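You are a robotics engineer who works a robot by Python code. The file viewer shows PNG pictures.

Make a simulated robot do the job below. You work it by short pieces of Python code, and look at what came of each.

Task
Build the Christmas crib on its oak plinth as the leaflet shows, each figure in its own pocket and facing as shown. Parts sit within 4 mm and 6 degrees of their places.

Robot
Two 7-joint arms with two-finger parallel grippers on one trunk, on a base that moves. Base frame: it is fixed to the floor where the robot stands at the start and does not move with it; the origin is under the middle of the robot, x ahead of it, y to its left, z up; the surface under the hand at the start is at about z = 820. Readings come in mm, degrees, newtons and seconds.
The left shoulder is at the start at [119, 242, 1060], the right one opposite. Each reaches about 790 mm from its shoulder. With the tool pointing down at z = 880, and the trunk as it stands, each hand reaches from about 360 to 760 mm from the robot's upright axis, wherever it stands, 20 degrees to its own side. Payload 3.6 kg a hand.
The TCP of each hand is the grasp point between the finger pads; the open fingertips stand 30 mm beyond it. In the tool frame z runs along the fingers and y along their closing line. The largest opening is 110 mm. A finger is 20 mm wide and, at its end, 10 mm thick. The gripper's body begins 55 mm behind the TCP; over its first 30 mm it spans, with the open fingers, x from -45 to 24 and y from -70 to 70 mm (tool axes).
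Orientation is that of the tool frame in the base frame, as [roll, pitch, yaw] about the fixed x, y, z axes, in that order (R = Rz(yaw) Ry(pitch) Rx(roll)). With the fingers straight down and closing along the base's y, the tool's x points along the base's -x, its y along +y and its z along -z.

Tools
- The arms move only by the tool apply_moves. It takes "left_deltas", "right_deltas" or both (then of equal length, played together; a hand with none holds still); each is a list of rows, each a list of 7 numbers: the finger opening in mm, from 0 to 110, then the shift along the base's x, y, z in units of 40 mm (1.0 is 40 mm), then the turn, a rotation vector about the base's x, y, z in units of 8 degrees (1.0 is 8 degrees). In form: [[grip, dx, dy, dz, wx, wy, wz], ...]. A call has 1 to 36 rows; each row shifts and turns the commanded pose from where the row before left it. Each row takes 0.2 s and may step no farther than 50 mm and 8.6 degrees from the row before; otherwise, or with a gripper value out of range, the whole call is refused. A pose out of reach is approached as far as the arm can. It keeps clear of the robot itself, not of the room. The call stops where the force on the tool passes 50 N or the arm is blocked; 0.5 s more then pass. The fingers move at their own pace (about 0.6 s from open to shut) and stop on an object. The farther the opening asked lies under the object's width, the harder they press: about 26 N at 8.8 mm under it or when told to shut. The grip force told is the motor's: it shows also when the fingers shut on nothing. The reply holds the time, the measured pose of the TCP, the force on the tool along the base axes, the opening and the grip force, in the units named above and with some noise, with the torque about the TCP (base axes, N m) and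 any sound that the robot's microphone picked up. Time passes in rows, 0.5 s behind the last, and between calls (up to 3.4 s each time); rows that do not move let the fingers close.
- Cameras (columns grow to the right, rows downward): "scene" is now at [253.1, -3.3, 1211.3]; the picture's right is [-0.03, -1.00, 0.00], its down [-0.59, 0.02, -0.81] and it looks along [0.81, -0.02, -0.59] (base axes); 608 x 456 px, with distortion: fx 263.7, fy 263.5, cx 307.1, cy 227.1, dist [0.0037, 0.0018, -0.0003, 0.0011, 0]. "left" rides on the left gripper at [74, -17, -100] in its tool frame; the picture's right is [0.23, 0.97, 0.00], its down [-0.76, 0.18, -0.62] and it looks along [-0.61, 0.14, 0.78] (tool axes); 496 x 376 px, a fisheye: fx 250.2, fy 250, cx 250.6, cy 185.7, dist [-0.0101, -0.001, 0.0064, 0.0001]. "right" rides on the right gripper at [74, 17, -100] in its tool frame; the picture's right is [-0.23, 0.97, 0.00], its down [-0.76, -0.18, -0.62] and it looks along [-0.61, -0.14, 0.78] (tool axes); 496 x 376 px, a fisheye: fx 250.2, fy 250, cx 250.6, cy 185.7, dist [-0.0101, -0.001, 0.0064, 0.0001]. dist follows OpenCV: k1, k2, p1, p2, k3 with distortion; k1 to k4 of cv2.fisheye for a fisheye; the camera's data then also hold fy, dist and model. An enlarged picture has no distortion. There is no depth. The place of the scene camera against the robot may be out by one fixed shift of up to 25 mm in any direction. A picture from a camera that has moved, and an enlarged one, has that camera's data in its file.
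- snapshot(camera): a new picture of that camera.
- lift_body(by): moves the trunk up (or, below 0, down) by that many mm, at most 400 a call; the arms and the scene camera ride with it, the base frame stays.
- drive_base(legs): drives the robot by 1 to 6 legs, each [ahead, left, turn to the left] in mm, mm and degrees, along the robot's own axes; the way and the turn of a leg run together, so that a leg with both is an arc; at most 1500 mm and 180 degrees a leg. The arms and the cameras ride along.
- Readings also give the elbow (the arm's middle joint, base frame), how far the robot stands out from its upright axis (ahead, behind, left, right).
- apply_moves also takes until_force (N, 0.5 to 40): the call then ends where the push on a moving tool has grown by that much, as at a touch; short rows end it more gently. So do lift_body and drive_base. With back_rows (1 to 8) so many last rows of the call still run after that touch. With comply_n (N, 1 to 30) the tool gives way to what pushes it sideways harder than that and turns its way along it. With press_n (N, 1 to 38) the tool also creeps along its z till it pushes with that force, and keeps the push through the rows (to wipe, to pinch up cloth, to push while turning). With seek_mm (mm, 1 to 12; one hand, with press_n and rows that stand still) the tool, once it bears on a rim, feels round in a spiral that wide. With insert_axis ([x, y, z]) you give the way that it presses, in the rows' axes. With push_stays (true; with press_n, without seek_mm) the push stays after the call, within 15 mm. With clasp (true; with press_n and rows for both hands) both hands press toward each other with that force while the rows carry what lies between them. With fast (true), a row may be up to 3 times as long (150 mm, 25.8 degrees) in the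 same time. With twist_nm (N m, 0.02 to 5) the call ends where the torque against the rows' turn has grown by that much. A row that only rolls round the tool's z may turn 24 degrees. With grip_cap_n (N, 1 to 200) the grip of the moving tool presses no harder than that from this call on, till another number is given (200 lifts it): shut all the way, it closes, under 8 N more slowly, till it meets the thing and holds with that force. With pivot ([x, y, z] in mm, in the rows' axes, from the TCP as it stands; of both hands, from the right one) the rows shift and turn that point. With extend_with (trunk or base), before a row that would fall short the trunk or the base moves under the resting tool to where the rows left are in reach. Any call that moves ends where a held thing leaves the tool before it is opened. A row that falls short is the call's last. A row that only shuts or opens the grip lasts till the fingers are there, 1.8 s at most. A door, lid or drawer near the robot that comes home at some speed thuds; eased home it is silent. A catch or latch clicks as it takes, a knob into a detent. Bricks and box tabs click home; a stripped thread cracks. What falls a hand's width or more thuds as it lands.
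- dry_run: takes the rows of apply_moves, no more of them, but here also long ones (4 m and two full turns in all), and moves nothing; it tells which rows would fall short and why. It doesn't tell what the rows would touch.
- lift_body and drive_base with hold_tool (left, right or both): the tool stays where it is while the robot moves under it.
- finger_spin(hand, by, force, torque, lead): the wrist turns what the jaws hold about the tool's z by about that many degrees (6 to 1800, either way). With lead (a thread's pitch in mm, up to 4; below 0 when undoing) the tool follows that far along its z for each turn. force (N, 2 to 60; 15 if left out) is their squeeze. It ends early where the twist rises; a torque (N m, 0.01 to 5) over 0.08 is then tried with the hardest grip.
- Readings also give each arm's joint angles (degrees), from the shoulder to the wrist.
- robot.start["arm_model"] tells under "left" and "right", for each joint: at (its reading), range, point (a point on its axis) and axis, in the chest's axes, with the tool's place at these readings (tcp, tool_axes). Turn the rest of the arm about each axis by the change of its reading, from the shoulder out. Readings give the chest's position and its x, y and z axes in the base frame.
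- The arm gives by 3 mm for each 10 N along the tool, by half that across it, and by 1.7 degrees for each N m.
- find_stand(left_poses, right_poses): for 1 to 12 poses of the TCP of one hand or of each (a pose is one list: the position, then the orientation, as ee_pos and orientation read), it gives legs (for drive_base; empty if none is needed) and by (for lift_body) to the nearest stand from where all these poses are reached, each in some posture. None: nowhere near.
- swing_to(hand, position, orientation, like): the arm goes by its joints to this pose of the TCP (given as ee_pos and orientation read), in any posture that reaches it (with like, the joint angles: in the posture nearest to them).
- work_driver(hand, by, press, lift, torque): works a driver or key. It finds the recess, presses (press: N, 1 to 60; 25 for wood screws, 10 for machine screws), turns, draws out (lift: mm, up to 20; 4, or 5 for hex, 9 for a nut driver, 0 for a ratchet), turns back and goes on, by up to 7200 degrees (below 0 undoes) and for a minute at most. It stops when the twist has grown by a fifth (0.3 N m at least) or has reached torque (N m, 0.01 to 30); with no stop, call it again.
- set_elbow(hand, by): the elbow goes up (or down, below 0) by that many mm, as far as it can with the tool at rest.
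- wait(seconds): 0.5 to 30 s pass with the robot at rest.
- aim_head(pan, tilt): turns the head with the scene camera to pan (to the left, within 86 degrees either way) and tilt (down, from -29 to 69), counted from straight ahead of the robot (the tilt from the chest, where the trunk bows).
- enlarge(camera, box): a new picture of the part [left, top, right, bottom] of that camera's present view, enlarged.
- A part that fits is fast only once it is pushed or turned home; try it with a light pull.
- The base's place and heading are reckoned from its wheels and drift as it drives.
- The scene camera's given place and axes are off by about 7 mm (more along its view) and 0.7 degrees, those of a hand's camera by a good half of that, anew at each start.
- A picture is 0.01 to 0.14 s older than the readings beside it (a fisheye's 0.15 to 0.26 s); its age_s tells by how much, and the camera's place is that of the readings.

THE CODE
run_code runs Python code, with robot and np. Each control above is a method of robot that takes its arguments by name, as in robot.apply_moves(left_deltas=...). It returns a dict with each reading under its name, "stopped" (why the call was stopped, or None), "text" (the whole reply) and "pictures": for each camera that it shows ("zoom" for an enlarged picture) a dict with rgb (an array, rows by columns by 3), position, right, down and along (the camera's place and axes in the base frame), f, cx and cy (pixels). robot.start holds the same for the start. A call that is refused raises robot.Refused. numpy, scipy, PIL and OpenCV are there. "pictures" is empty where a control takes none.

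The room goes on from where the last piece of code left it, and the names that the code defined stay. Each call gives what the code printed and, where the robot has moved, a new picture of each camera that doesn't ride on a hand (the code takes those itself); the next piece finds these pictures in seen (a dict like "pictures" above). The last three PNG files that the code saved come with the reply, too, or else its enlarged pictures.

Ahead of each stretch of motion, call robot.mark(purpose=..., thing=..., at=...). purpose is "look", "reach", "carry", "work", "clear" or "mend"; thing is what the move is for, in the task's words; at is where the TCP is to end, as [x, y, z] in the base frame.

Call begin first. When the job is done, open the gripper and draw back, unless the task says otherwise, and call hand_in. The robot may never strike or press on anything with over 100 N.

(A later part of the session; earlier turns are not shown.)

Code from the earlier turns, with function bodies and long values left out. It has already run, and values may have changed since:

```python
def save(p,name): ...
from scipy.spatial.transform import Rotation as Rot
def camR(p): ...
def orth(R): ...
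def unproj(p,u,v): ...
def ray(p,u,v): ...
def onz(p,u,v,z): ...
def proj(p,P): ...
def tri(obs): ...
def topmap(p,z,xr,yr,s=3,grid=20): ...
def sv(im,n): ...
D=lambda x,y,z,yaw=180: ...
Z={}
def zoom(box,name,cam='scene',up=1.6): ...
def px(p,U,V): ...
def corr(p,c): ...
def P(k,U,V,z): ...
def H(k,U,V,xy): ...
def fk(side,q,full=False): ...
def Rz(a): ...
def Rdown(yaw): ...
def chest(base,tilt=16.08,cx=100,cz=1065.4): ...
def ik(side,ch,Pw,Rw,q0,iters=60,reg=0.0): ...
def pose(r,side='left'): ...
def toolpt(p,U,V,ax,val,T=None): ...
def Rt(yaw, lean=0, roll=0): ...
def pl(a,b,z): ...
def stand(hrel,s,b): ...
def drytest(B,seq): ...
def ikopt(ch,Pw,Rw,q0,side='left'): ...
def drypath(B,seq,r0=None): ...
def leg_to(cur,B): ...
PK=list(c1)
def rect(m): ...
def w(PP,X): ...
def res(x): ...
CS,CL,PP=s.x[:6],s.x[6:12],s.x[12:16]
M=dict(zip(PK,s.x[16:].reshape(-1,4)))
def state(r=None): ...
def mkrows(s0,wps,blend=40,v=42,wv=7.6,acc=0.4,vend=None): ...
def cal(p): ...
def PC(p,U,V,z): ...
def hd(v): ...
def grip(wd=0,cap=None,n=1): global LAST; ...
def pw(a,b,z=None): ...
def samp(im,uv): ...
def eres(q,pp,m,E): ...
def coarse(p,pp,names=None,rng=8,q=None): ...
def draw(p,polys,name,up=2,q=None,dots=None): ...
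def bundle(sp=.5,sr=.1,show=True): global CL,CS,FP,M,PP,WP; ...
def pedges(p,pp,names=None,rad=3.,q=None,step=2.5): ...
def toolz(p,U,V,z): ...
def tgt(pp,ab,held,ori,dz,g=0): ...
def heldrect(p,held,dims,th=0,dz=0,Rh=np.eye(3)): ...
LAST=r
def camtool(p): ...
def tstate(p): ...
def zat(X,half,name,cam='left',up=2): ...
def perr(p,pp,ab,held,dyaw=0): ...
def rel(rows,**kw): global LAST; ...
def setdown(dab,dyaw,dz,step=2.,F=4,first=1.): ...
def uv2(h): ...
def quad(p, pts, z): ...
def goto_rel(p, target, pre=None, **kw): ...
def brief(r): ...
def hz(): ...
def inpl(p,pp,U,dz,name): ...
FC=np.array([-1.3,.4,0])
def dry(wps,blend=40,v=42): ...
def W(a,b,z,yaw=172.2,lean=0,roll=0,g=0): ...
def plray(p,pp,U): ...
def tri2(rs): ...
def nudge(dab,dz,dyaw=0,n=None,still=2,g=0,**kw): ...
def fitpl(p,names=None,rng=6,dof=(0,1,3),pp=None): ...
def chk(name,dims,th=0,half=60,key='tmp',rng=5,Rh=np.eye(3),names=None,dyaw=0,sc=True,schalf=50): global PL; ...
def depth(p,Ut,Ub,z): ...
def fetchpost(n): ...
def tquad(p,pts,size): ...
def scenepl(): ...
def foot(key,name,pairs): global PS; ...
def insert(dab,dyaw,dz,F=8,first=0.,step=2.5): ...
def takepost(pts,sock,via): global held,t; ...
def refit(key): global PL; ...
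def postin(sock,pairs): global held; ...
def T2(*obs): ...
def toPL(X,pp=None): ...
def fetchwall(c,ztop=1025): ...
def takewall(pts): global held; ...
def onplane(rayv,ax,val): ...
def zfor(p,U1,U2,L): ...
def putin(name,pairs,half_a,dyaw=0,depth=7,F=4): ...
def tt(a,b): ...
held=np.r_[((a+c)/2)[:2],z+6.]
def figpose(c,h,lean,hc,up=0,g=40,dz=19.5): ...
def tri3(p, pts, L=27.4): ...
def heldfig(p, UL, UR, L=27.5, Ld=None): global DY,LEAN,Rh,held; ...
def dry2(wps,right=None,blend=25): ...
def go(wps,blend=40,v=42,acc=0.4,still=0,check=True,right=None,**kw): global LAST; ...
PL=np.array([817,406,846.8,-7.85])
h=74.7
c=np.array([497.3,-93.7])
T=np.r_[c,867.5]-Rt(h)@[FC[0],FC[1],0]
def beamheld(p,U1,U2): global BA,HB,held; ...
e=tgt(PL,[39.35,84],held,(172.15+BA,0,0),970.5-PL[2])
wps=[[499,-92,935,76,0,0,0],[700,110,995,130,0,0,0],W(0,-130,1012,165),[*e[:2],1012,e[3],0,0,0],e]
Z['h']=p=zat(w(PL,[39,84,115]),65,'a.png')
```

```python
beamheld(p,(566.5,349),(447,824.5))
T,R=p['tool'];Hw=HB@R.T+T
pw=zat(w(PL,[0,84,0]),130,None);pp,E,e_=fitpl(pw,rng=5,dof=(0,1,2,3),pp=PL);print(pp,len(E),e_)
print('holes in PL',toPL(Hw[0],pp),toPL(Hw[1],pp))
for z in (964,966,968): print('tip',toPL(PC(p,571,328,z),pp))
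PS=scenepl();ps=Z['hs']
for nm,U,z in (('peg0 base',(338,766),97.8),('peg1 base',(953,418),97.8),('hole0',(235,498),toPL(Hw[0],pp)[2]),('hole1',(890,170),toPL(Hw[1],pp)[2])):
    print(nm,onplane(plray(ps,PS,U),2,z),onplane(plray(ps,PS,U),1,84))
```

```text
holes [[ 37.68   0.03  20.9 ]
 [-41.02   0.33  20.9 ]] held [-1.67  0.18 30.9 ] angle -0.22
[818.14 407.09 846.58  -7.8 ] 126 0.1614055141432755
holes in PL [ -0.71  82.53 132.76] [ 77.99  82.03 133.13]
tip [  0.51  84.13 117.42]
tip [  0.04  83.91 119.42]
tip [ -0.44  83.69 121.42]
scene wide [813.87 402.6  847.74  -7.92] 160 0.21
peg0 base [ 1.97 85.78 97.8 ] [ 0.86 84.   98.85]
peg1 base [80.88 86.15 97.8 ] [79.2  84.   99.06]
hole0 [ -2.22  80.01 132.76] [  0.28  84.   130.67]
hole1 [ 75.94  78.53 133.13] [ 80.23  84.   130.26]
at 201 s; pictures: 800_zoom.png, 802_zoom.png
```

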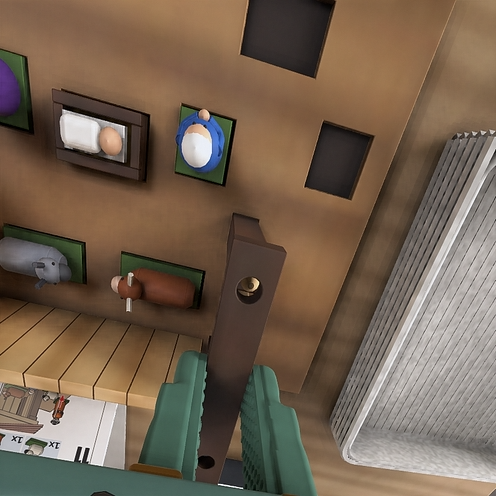

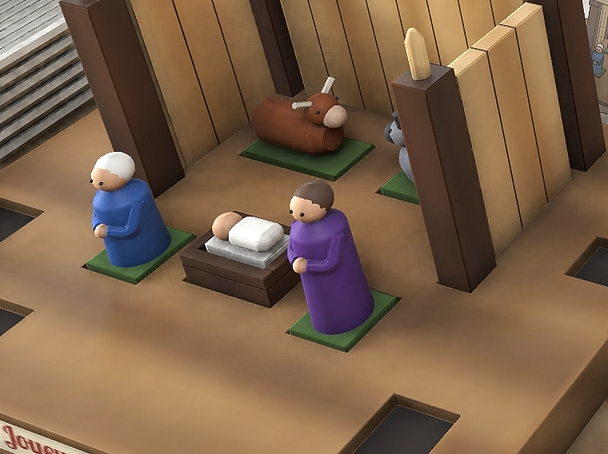

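```python
PL=pp.copy()
r=insert([0.9,1.7],0.4,28,F=5,first=1.,step=3)
Z['h']=p=zat(w(PL,[39,84,100]),65,'a.png')
Z['hs']=zat(w(PP,[39,84,105]),75,'b.png','scene')
```

```text
t 203.8 st [867.  486.  978.2 172.2   0.2   0. ] F [0.5, 0.3, 2.1] tq [0.03, 0.07, 0.0] grip 16.8 25.7 q [ 137   92  -97   73  140 -146   59] stop: stopped in row 11 (left hand): the force on the tool changed by as much as was asked; the commanded pose now l
sank 22.7
at 204 s; pictures: scene, a.png, b.png
```

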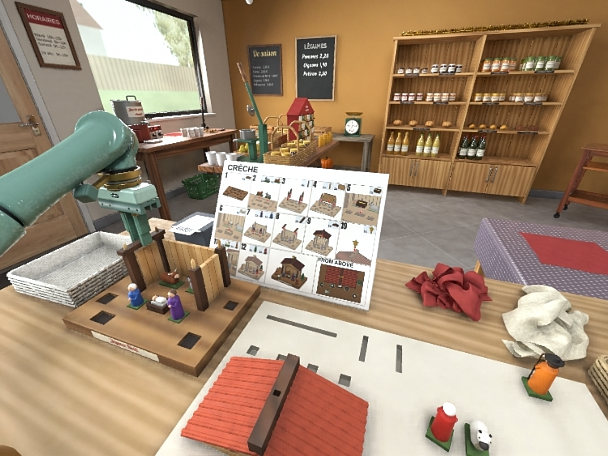

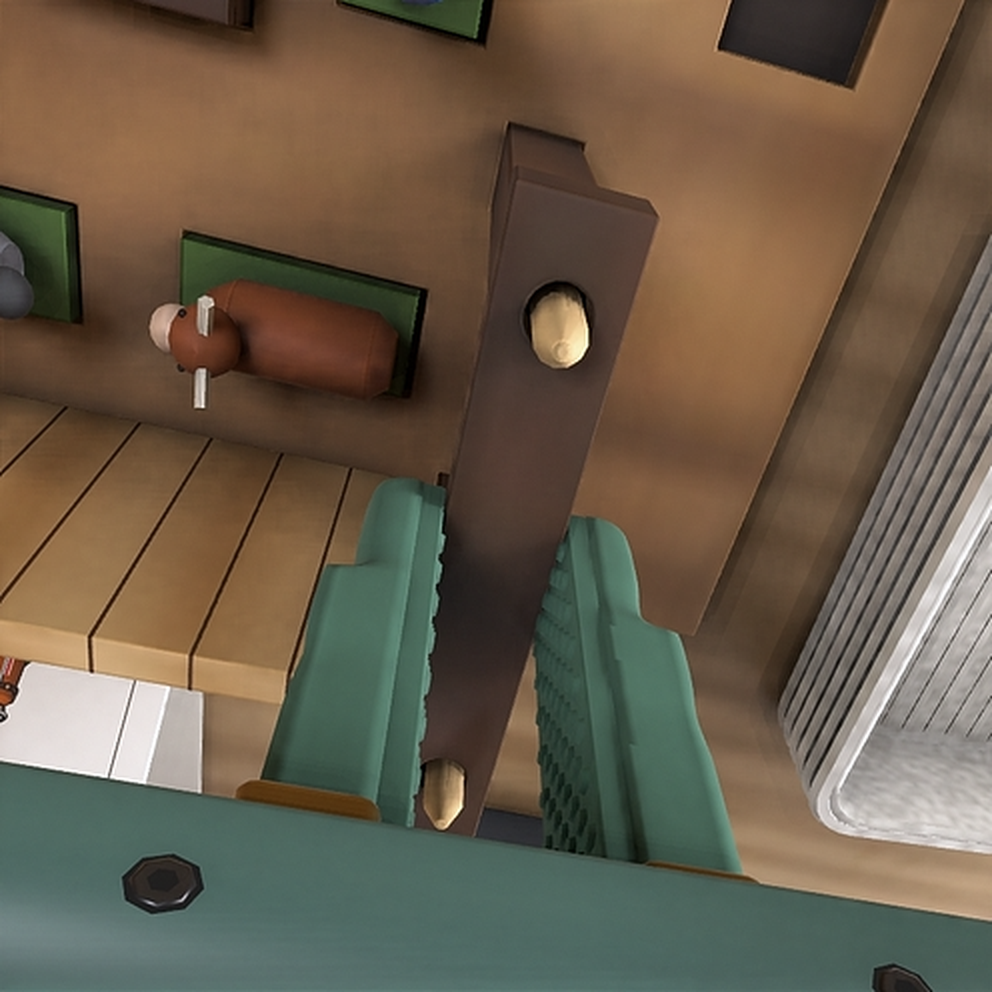

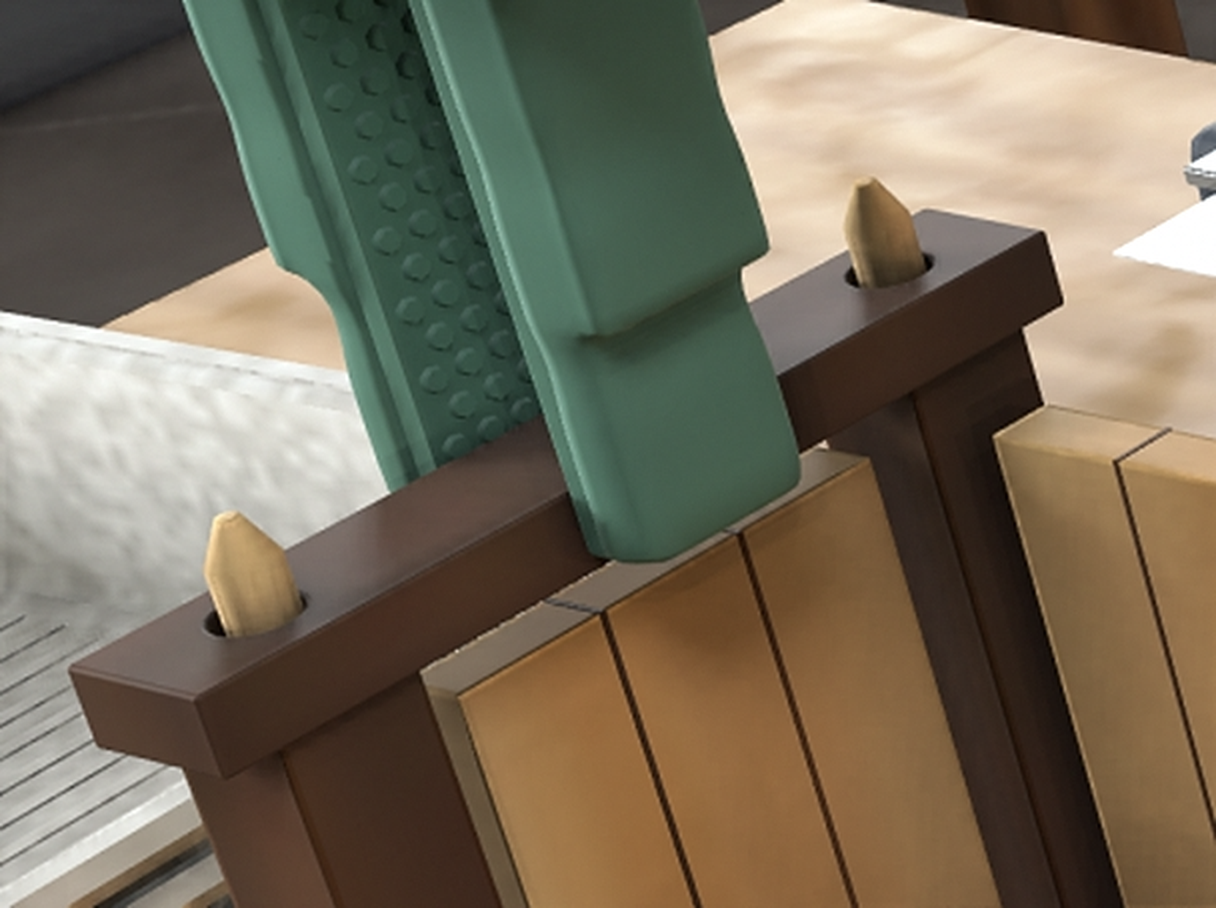

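```python
s=state()
wps=[[s[0],s[1],1010,172,0,0,30],W(0,-120,1010,160,g=34),[690,60,985,120,0,0,38],[560,-190,955,65,0,0,40],[535,-234,897,55.6,0,0,40]]
t=dry(wps,blend=[15,50,70,40]);print(t)
if 'every' in t:
    robot.mark(purpose='clear',thing='first beam',at=[float(s[0]),float(s[1]),1010.])
    grip(30)
    robot.mark(purpose='reach',thing='second beam',at=[535,-234,868])
    r=go(wps,blend=[15,50,70,40],still=2)
    Z['g']=p=zat([535,-234,845],75,'a.png')
```

```text
every row is in reach
t 204.3 st [867.3 484.8 977.6 172.2   0.1   0. ] F [-0.4, 0.4, 0.4] tq [0.03, 0.02, 0.0] grip 30.2 0.1 q [ 137   92  -97   73  140 -146   59] stop: 
t 209.6 st [ 533.1 -232.3  897.2   55.5    0.    -0.1] F [-0.3, -0.2, -0.7] tq [0.03, -0.01, 0.02] grip 40.2 0.1 q [ 103   -8  -81   86  129 -123   41] stop:
at 210 s; pictures: scene, a.png
```

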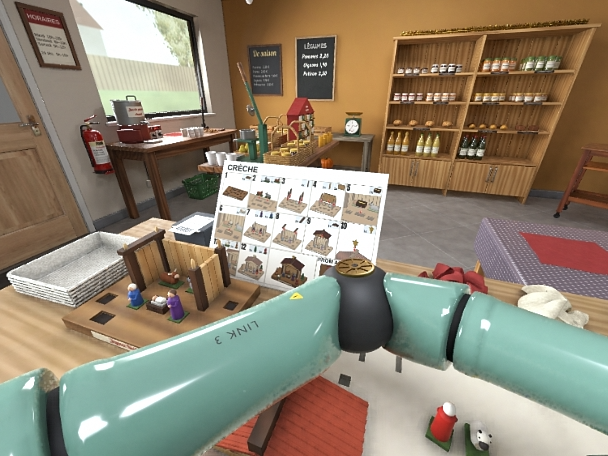

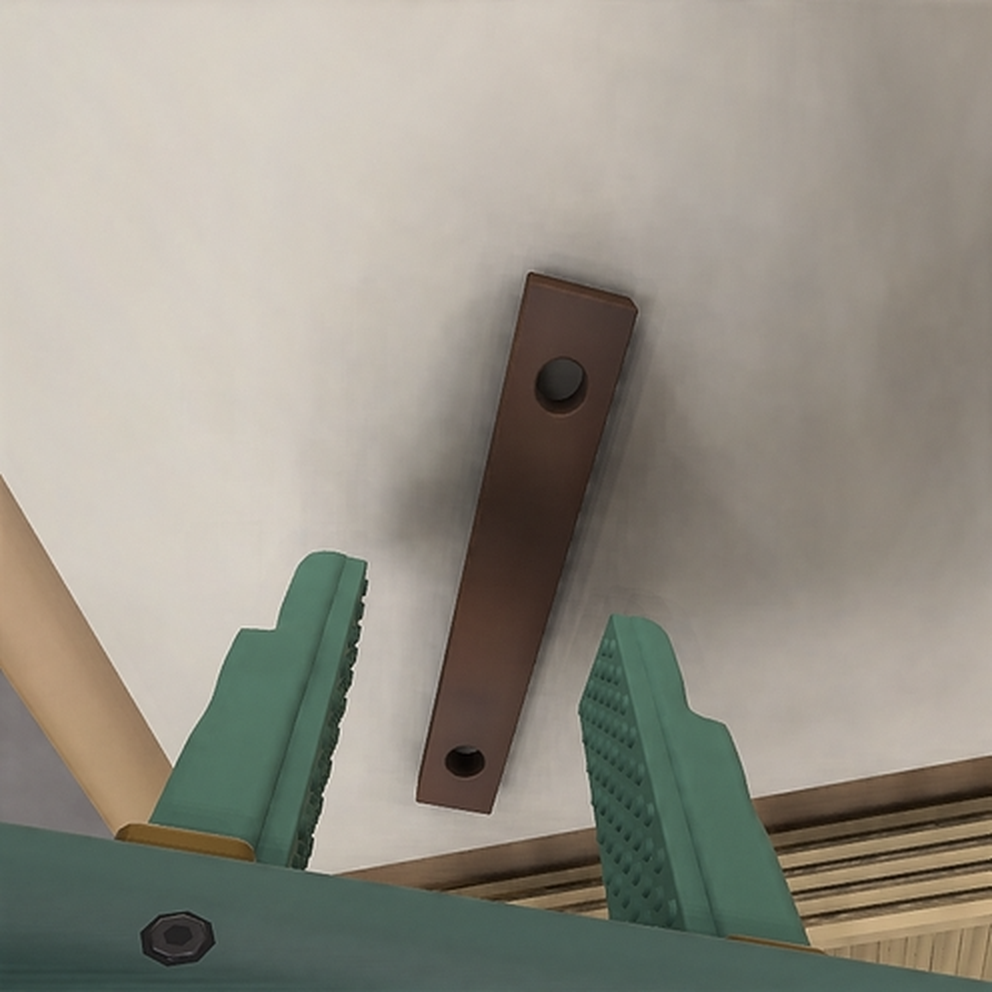

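```python
U1,U2=(561.5,385),(464.5,761)
zc=cal(p)['position'][2];z=zc-(zc-846.5)*78.7/np.linalg.norm(PC(p,*U1,846.5)-PC(p,*U2,846.5));print(z)
c,h=quad(p,[(529,278),(631,306),(491,814),(417,801)],z);h1,h2=PC(p,*U1,z),PC(p,*U2,z);print((h1+h2)/2,hd(h1-h2),tstate(p))
if abs(z-846.5)<2.5:
    h=(h+hd(h1-h2))/2;T=np.r_[((h1+h2)/2)[:2],max(z,846)+20.8]-Rt(h)@[FC[0],FC[1],0]
    r=goto_rel(p,[*T,h,0,0,32],v=16,still=1)
    r=grip(0,200)
    Z['g2']=p=zat([*T[:2],845],70,'a.png');print(tstate(p))
```

```text
847.1818803400035
centre [ 535.64 -238.04  847.18] yaw 56.49 (np.float64(56.5), np.float64(55.6)) len 105.73 wid 16.92
[ 535.79 -238.16  847.18] 55.88980998433239 [ 532.92 -232.54  897.19   55.58   -0.01   -0.01]
t 211.1 st [ 538.4 -236.8  866.8   56.1   -0.1    0.2] F [0.4, -0.7, -0.6] tq [-0.01, -0.01, -0.01] grip 32.0 0.0 q [  99   -8  -82   85  124 -121   38] stop: 
t 211.7 st [ 536.3 -237.5  867.3   56.2    0.3   -0. ] F [0.4, -1.0, -0.4] tq [0.02, -0.04, 0.01] grip 16.8 25.9 q [  99   -8  -82   85  123 -121   38] stop: 
[ 536.8  -238.25  867.36   56.1     0.26   -0.07]
at 212 s; pictures: scene, a.png
```

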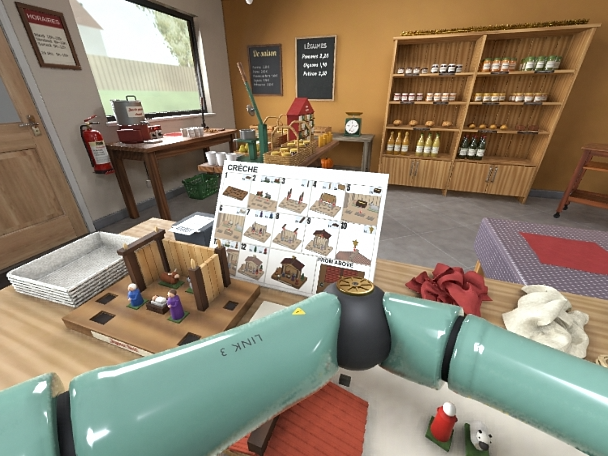

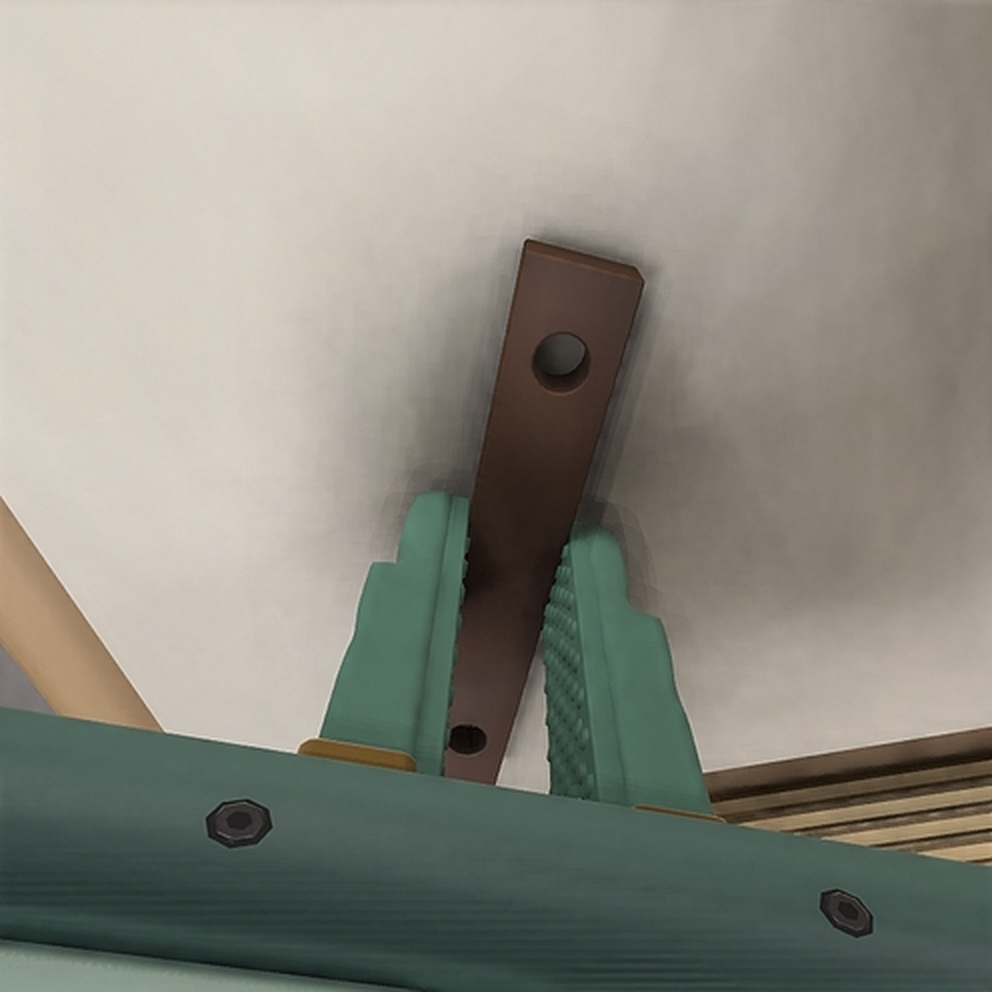

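```python
beamheld(p,(561,363.5),(467,739.5))
e=tgt(PL,[39.35,-84],held,(172.2+BA,0,0),970.5-PL[2]);print(e)
wps=[[540,-232,960,60,0,0,0],[730,70,1000,130,0,0,0],W(39,-130,1010,170),[*e[:2],1010,e[3],0,0,0],e]
robot.mark(purpose='carry',thing='second beam',at=[float(e[0]),float(e[1]),977.])
r=go(wps,blend=[45,70,30,9],still=2)
if r:
    Z['h']=p=zat(w(PL,[39,-84,115]),65,'a.png')
    Z['hs']=zat(w(PP,[39,-84,115]),75,'b.png','scene')
    print(tstate(p))
```

```text
holes [[ 37.33  -0.24  19.88]
 [-41.37   0.1   19.88]] held [-2.02 -0.07 29.88] angle -0.25
[np.float64(843.7267427462043), np.float64(318.87106643142806), np.float64(1000.3781879493642), np.float64(171.9495139098154), 0, 0, 0]
t 216.2 st [ 844.1  319.8 1002.2  172.    -0.4    0. ] F [0.1, -0.4, -0.3] tq [0.04, 0.0, 0.01] grip 16.8 26.2 q [ 140   84 -101   95  155 -146   92] stop: 
[ 843.31  319.03 1001.16  171.97   -0.46    0.16]
at 216 s; pictures: scene, a.png, b.png
```

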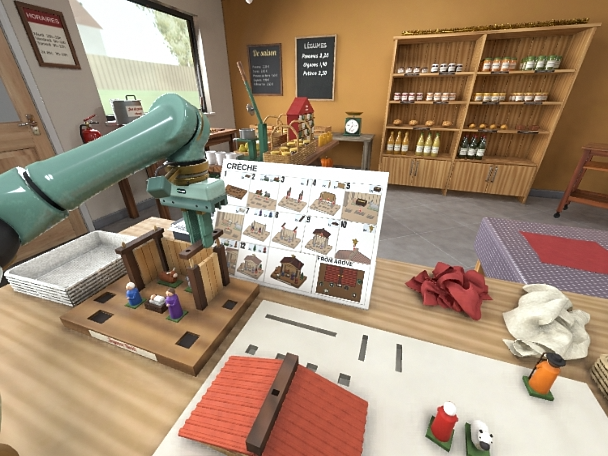

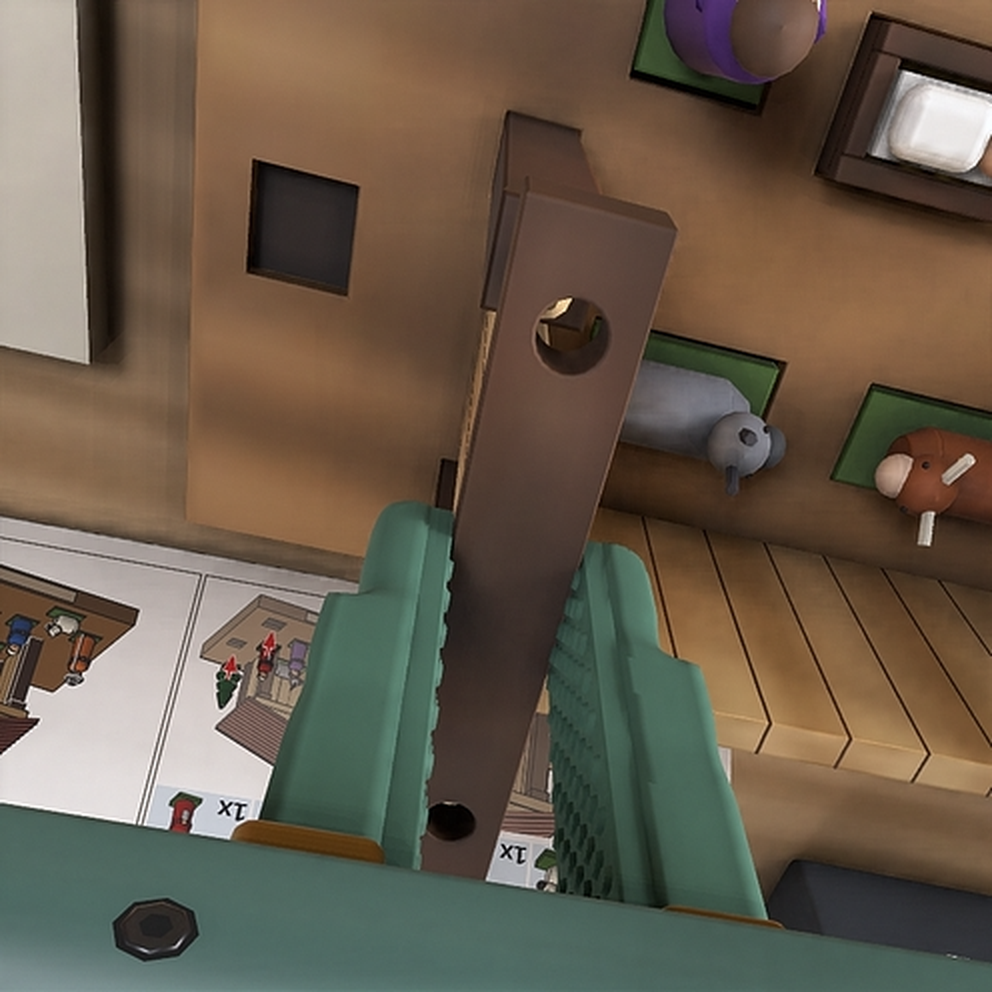

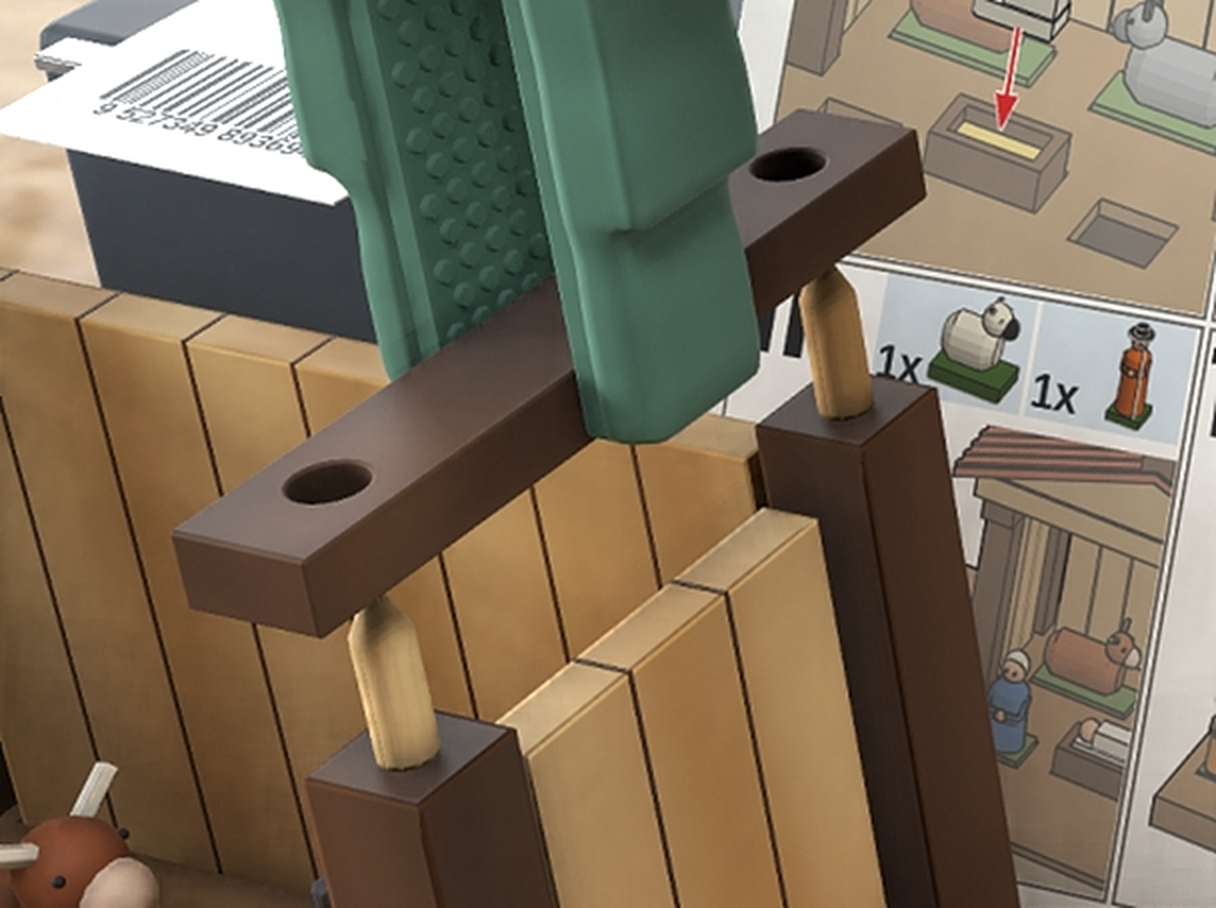

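```python
beamheld(p,(571,336),(451.5,820.5))
T,R=p['tool'];Hw=HB@R.T+T
pw=zat(w(PL,[-20,-84,0]),130,None);pp,E,e_=fitpl(pw,rng=5,dof=(0,1,2,3),pp=PL);print(pp,len(E),e_)
draw(pw,[(w(pp,rect(M[n])),(0,255,255)) for n in PK],'a.png',dots=E)
print('holes in PL',toPL(Hw[0],pp),toPL(Hw[1],pp))
print('post foot',toPL(PC(p,506,112,pp[2]),pp),toPL(PC(p,582,130,pp[2]),pp),'post top L',toPL(PC(p,503,191,pp[2]+98.8),pp),toPL(PC(p,483,308,pp[2]+98.8),pp))
PS=scenepl();ps=Z['hs']
for nm,U,z in (('peg0 base',(409,753),98.9),('peg1 base',(845,406),98.9),('hole0',(329,482),toPL(Hw[0],pp)[2]-2.2),('hole1',(788,164),toPL(Hw[1],pp)[2]-2.2)):
    print(nm,onplane(plray(ps,PS,U),2,z),onplane(plray(ps,PS,U),1,-84))
print(foot('h',[0,-84],[((571,336),(329,482)),((451.5,820.5),(788,164))]))
print(LAST['text'])
```

```text
holes [[ 37.35  -0.18  20.15]
 [-41.35   0.43  20.15]] held [-2.    0.12 30.15] angle -0.45
[816.34 404.42 847.63  -7.76] 124 0.1666152414299507
holes in PL [  0.74 -81.03 133.68] [ 79.44 -80.78 133.05]
post foot [ -7.71 -92.01   0.  ] [ -8.16 -75.07   0.  ] post top L [ -7.14 -91.4   98.8 ] [  8.43 -91.04  98.8 ]
scene wide [813.98 402.58 847.81  -7.92] 154 0.21
peg0 base [  0.66 -83.91  98.9 ] [  0.58 -84.    98.98]
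peg1 base [ 79.48 -84.11  98.9 ] [ 79.61 -84.    98.81]
hole0 [  3.49 -78.62 131.48] [ -1.5  -84.   135.56]
hole1 [ 82.8  -79.03 130.85] [ 77.01 -84.   134.64]
scene wide [813.97 402.56 847.82  -7.92] 151 0.21
scene near [813.97 402.56 847.82  -7.92]
[ -0.98   0.19 135.33] 0.27 tool [37.71 -0.09 19.56]
[ 77.66   0.42 134.36] 0.15 tool [-40.93   0.45  19.89]
[[ -0.98   0.19 135.33]
 [ 77.66   0.42 134.36]]
t: 216.2
left_ee_pos: [844.1, 319.8, 1002.2]
left_orientation: [-180.0, -0.4, 172.0]
left_force: [0.1, -0.4, -0.3]
left_mean force: [-0.19, 0.23, -0.29]
left_torque: [0.04, 0.0, 0.01]
left_grip_width: 16.8
left_grasp_force: 26.2
left_joint angles: [139.8, 83.7, -101.1, 95.4, 154.9, -146.2, 92.1]
left_elbow: [624.6, 472.8, 1082.9]
right_ee_pos: [422.3, -367.9, 1057.1]
right_orientation: [179.9, 0.0, 151.1]
right_force: [0.0, 0.1, -0.2]
right_mean force: [-0.35, -0.05, 0.22]
right_torque: [0.02, 0.0, 0.0]
right_grip_width: 109.9
right_grasp_force: 0.0
right_joint angles: [150.0, 64.0, -100.9, 120.9, -107.0, 131.7, -169.1]
right_elbow: [174.2, -483.2, 1163.5]
left joints allow a turn about the tool's z of: [270.0, -80.0]
trunk travel left (down, up): [-177.0, 586.0]
robot x, y, heading: [206.1, 78.5, -29.0]
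stands out: [499.0, 315.0, 612.0, 578.0]
chest position: [296.2, 29.9, 1059.2]
chest axes: [[0.839, -0.4637, -0.2847], [0.4837, 0.8752, 0.0], [0.2492, -0.1377, 0.9586]]
head pan, tilt: [40.0, 26.0]
at 216 s; pictures: a.png
```

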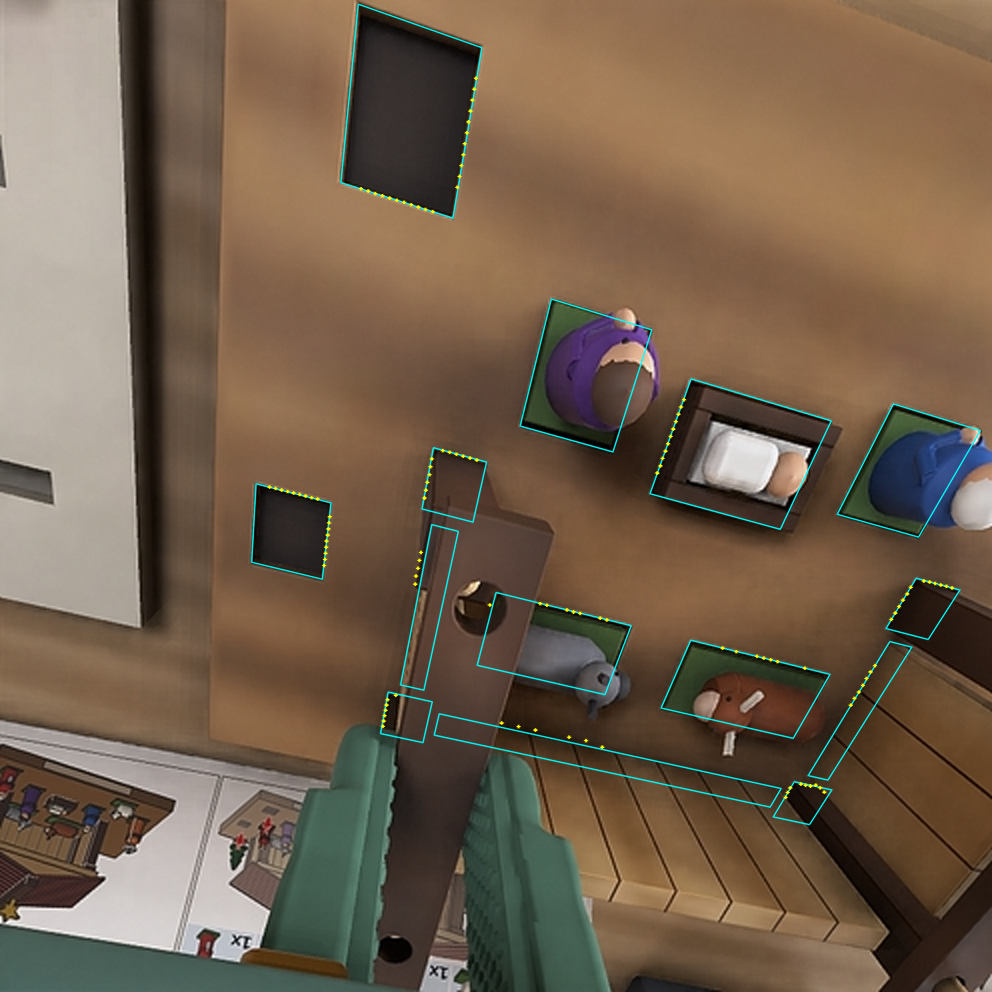

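```python
PL=pp.copy()
f=foot('h',[0,-84],[((571,336),(329,482)),((451.5,820.5),(788,164))])
r=insert([-0.5,-2.8],-0.2,28,F=5,first=1.,step=3)
Z['h']=p=zat(w(PL,[39,-84,100]),65,'a.png')
Z['hs']=zat(w(PP,[39,-84,105]),75,'b.png','scene')
```

```text
scene wide [813.98 402.58 847.8   -7.92] 154 0.21
scene near [813.98 402.58 847.8   -7.92]
[  0.94   2.89 133.44] 0.18 tool [37.14 -0.26 20.39]
[ 80.53   3.25 132.1 ] 0.22 tool [-42.45   0.47  21.08]
t 219.2 st [843.9 315.8 977.4 171.9   0.    0.1] F [0.2, -0.2, 2.4] tq [0.01, 0.0, -0.02] grip 16.8 25.9 q [ 136   85 -101   98  148 -138   87] stop: stopped in row 11 (left hand): the force on the tool changed by as much as was asked; the commanded pose now l
sank 25.1
at 219 s; pictures: scene, a.png, b.png
```

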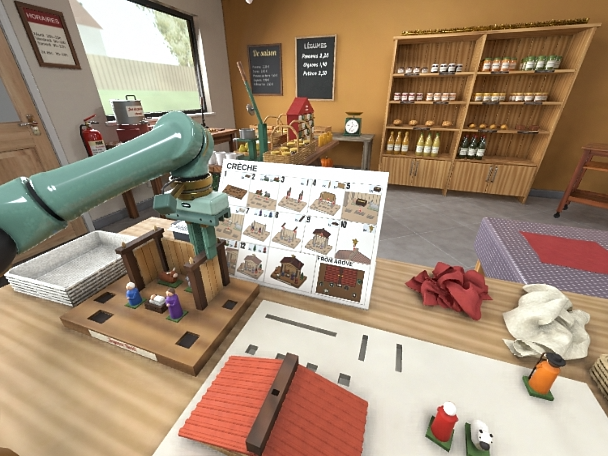

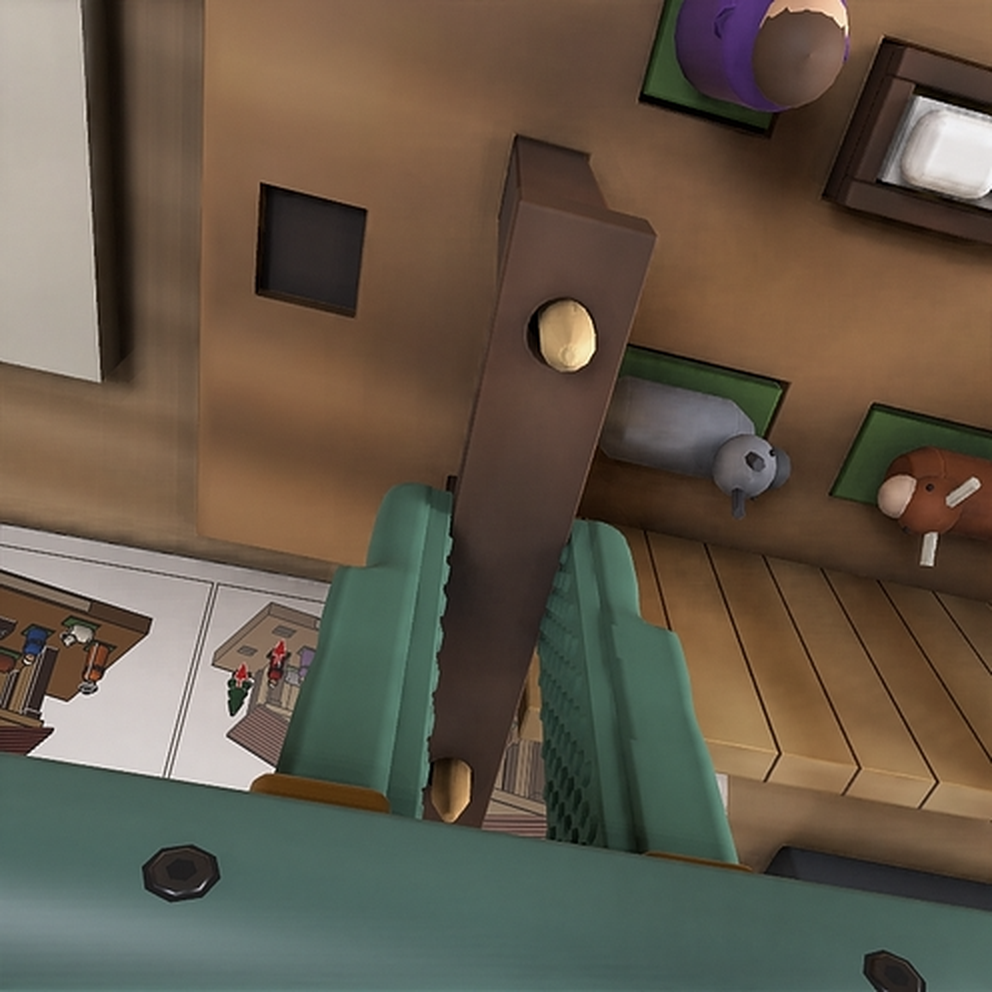

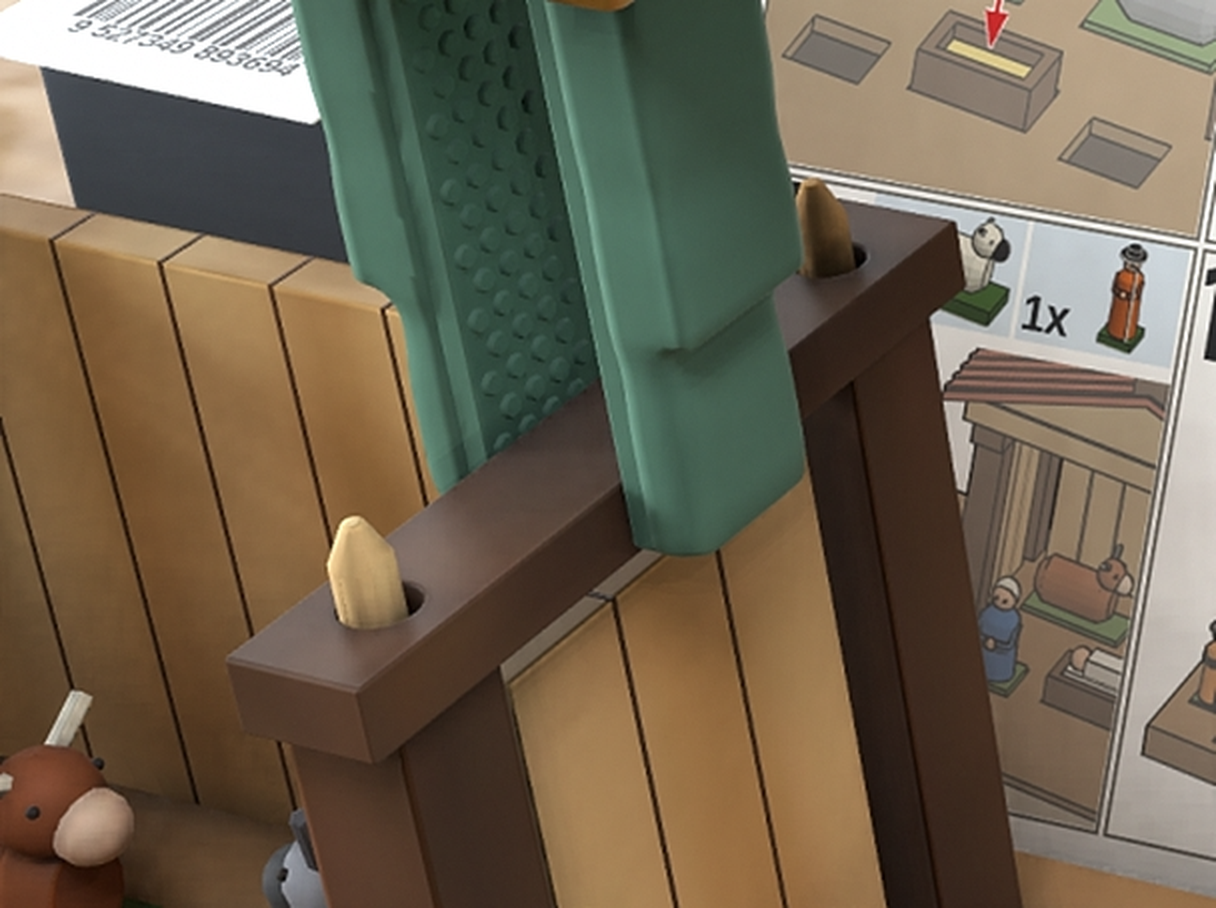

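```python
def P6(x,y,z,yaw,lean=0,roll=0): return [float(x),float(y),float(z),*map(float,Rot.from_matrix(Rt(yaw,lean,roll)).as_euler('xyz',degrees=True))]
rp=P6(630,105,922,172.5);rl=P6(630,105,1000,172.5);rh=P6(*W(39.4,0,1075)[:6]);rs=P6(*W(39.4,0,1040)[:6])
sp=P6(597,-135,900,82);sh=P6(*W(39.4,0,1120,82)[:6])
shp=P6(662,-145,880,167);shh=P6(*W(-86,84,890,262)[:6])
hp=P6(757,-261,900,-6,20);hh=P6(*W(-44.5,128.6,910,172,20)[:6])
tp=P6(546,124,895,-8,25);th=P6(*W(25,-133,905,262,25)[:6])
for nm,ps_ in (('roof',[rp,rl,rh,rs]),('roof+star',[rp,rl,rh,rs,sp,sh]),('star',[sp,sh]),('sheep',[shp,shh]),('shep',[hp,hh]),('tree',[tp,th]),('all but shep',[rp,rl,rh,rs,sp,sh,shp,shh,tp,th]),('all',[rp,rl,rh,rs,sp,sh,shp,shh,tp,th,hp,hh])):
    r=robot.find_stand(left_poses=ps_);print(nm,r['text'][:300])
print(robot.start['text'])
p=zoom([130,130,270,280],'a.png','scene',2)
```

```text
roof legs: []
by: 0.0
roof+star legs: [[0.0, 0.0, -15.0]]
by: 200.0
star legs: [[0.0, 0.0, -15.0]]
by: 200.0
sheep legs: []
by: 0.0
shep legs: [[0.0, 0.0, -30.0]]
by: 0.0
tree legs: []
by: 100.0
all but shep legs: [[0.0, 0.0, -15.0]]
by: 200.0
all legs: None
by: None
t: 0.0
left_ee_pos: [471.4, 225.5, 1072.0]
left_orientation: [-180.0, -0.1, -180.0]
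left_force: [0.0, -0.9, -0.3]
left_torque: [0.01, 0.02, 0.01]
left_grip_width: 110.1
left_grasp_force: 0.0
left_joint angles: [141.3, 48.0, -96.7, 106.5, 163.7, -127.5, 105.5]
left_elbow: [310.8, 453.1, 1189.0]
right_ee_pos: [386.9, -143.4, 1166.9]
right_orientation: [-180.0, -0.1, -180.0]
right_force: [-0.8, -0.5, -1.3]
right_torque: [0.01, 0.03, 0.03]
right_grip_width: 109.9
right_grasp_force: 0.0
right_joint angles: [153.2, 36.1, -88.9, 105.3, -94.1, 134.3, -153.6]
right_elbow: [301.8, -402.5, 1258.4]
trunk travel left (down, up): [-179.0, 584.0]
robot x, y, heading: [1.9, -2.6, -0.1]
stands out: [526.0, 270.0, 522.0, 463.0]
chest position: [100.0, 1.2, 1065.4]
chest axes: [[0.9609, 0.0, -0.277], [0.0, 1.0, 0.0], [0.277, 0.0, 0.9609]]
head pan, tilt: [-1.7, 36.2]
at 219 s; pictures: scene, a.png
```

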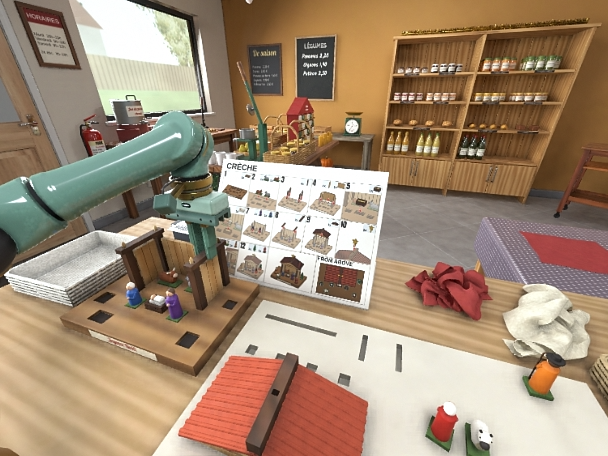

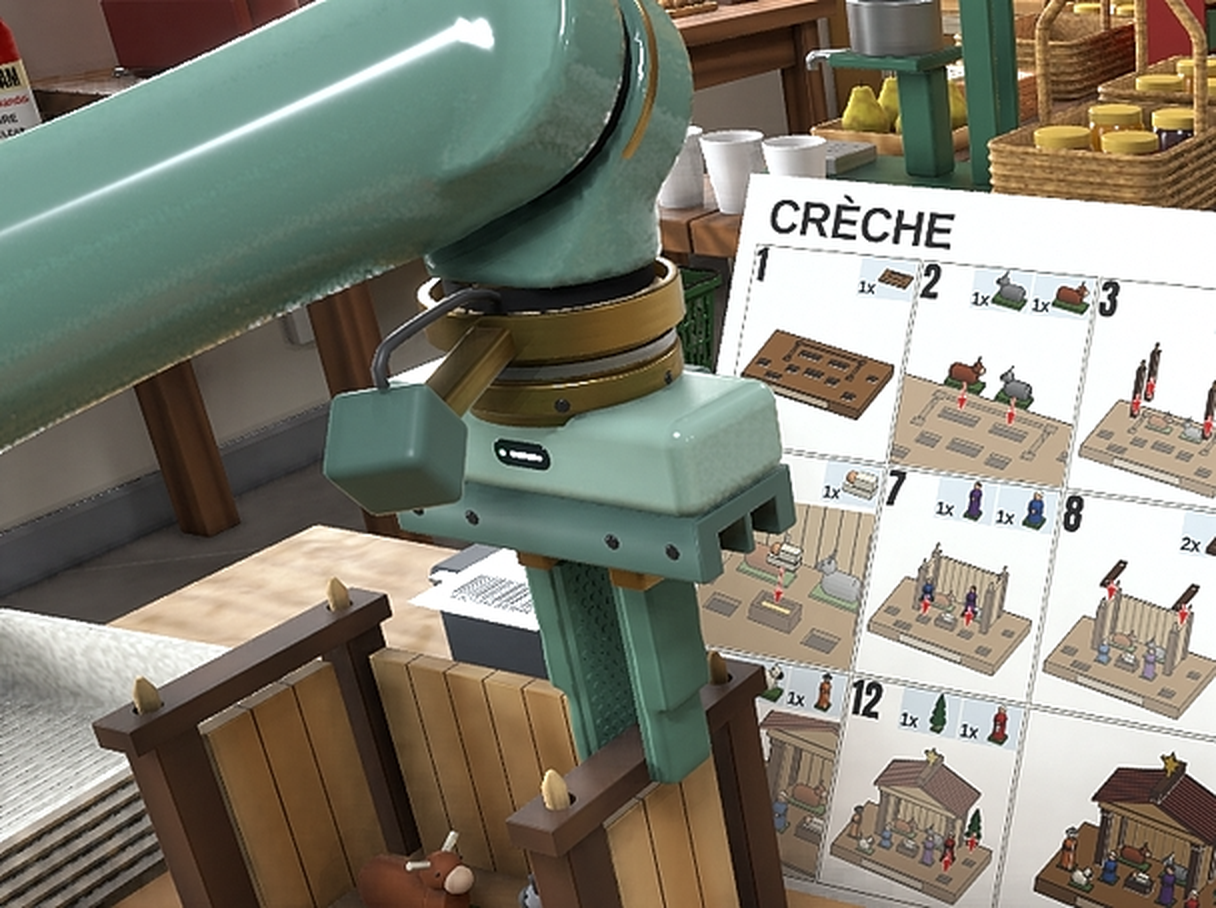

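```python
am=robot.start['arm_model']['left'];print(am)
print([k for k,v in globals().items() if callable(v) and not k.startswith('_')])
s=state()
for ln in (0,-10,10,20):
    G=lambda X,z:[*(np.array([X[0],X[1],z])-Rt(172.3,ln)@[0,0,22]),172.3,ln,0,30]
    a_=[[s[0],s[1],1005,172,0,0,30],[700,170,985,172,ln,0,30],G([630,105],930),G([630,105],897)]
    print(ln,'pick',dry(a_))
    b_=a_+[G([640,110],940),G(w(PL,[20,-220,0]),1045),G(w(PL,[39.4,0,0]),1045),G(w(PL,[39.4,0,0]),1020)]
    print(ln,'all',dry(b_))
```

```text
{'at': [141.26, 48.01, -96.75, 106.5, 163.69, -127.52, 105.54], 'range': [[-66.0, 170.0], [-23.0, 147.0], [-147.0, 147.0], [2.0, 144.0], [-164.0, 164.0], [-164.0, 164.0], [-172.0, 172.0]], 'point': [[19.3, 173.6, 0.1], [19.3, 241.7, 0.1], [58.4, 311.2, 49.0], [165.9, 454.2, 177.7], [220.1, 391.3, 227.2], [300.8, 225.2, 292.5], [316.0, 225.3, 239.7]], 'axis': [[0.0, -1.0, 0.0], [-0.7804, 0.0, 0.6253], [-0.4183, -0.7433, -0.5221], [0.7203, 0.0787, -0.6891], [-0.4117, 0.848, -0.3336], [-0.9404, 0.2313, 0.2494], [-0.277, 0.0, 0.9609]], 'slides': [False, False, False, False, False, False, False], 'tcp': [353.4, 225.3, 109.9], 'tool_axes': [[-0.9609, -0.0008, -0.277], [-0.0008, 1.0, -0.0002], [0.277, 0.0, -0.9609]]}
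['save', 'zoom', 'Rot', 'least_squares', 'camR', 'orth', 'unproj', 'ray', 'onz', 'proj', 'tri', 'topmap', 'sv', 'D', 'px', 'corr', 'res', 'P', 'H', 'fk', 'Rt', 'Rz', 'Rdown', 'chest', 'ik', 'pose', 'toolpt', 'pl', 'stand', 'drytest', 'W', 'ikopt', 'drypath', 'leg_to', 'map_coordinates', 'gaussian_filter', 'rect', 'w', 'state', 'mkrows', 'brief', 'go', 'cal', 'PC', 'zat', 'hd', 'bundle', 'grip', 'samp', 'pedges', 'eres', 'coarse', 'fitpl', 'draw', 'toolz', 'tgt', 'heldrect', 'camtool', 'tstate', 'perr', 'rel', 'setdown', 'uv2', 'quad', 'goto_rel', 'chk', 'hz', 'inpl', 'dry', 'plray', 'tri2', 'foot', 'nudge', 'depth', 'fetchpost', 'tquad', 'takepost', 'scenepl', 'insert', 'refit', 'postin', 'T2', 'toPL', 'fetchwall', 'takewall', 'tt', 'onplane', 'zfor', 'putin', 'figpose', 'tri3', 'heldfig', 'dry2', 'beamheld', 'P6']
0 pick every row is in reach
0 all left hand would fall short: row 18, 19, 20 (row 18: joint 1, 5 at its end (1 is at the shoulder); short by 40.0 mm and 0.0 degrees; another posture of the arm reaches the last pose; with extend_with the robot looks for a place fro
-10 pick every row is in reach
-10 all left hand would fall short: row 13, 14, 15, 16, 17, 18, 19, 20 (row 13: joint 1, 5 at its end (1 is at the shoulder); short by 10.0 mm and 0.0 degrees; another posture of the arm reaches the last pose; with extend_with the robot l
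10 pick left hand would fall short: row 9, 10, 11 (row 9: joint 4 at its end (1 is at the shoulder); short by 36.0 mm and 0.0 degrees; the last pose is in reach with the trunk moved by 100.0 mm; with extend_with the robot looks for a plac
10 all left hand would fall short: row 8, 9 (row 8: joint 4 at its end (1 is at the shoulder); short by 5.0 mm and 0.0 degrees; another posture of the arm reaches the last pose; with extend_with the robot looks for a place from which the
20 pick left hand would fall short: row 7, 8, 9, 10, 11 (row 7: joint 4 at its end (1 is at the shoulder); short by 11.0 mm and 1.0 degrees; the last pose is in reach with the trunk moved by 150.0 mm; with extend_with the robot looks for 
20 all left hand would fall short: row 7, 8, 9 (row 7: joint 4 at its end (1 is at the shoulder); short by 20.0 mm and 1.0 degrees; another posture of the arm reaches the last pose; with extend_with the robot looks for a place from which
at 219 s; pictures: scene
```

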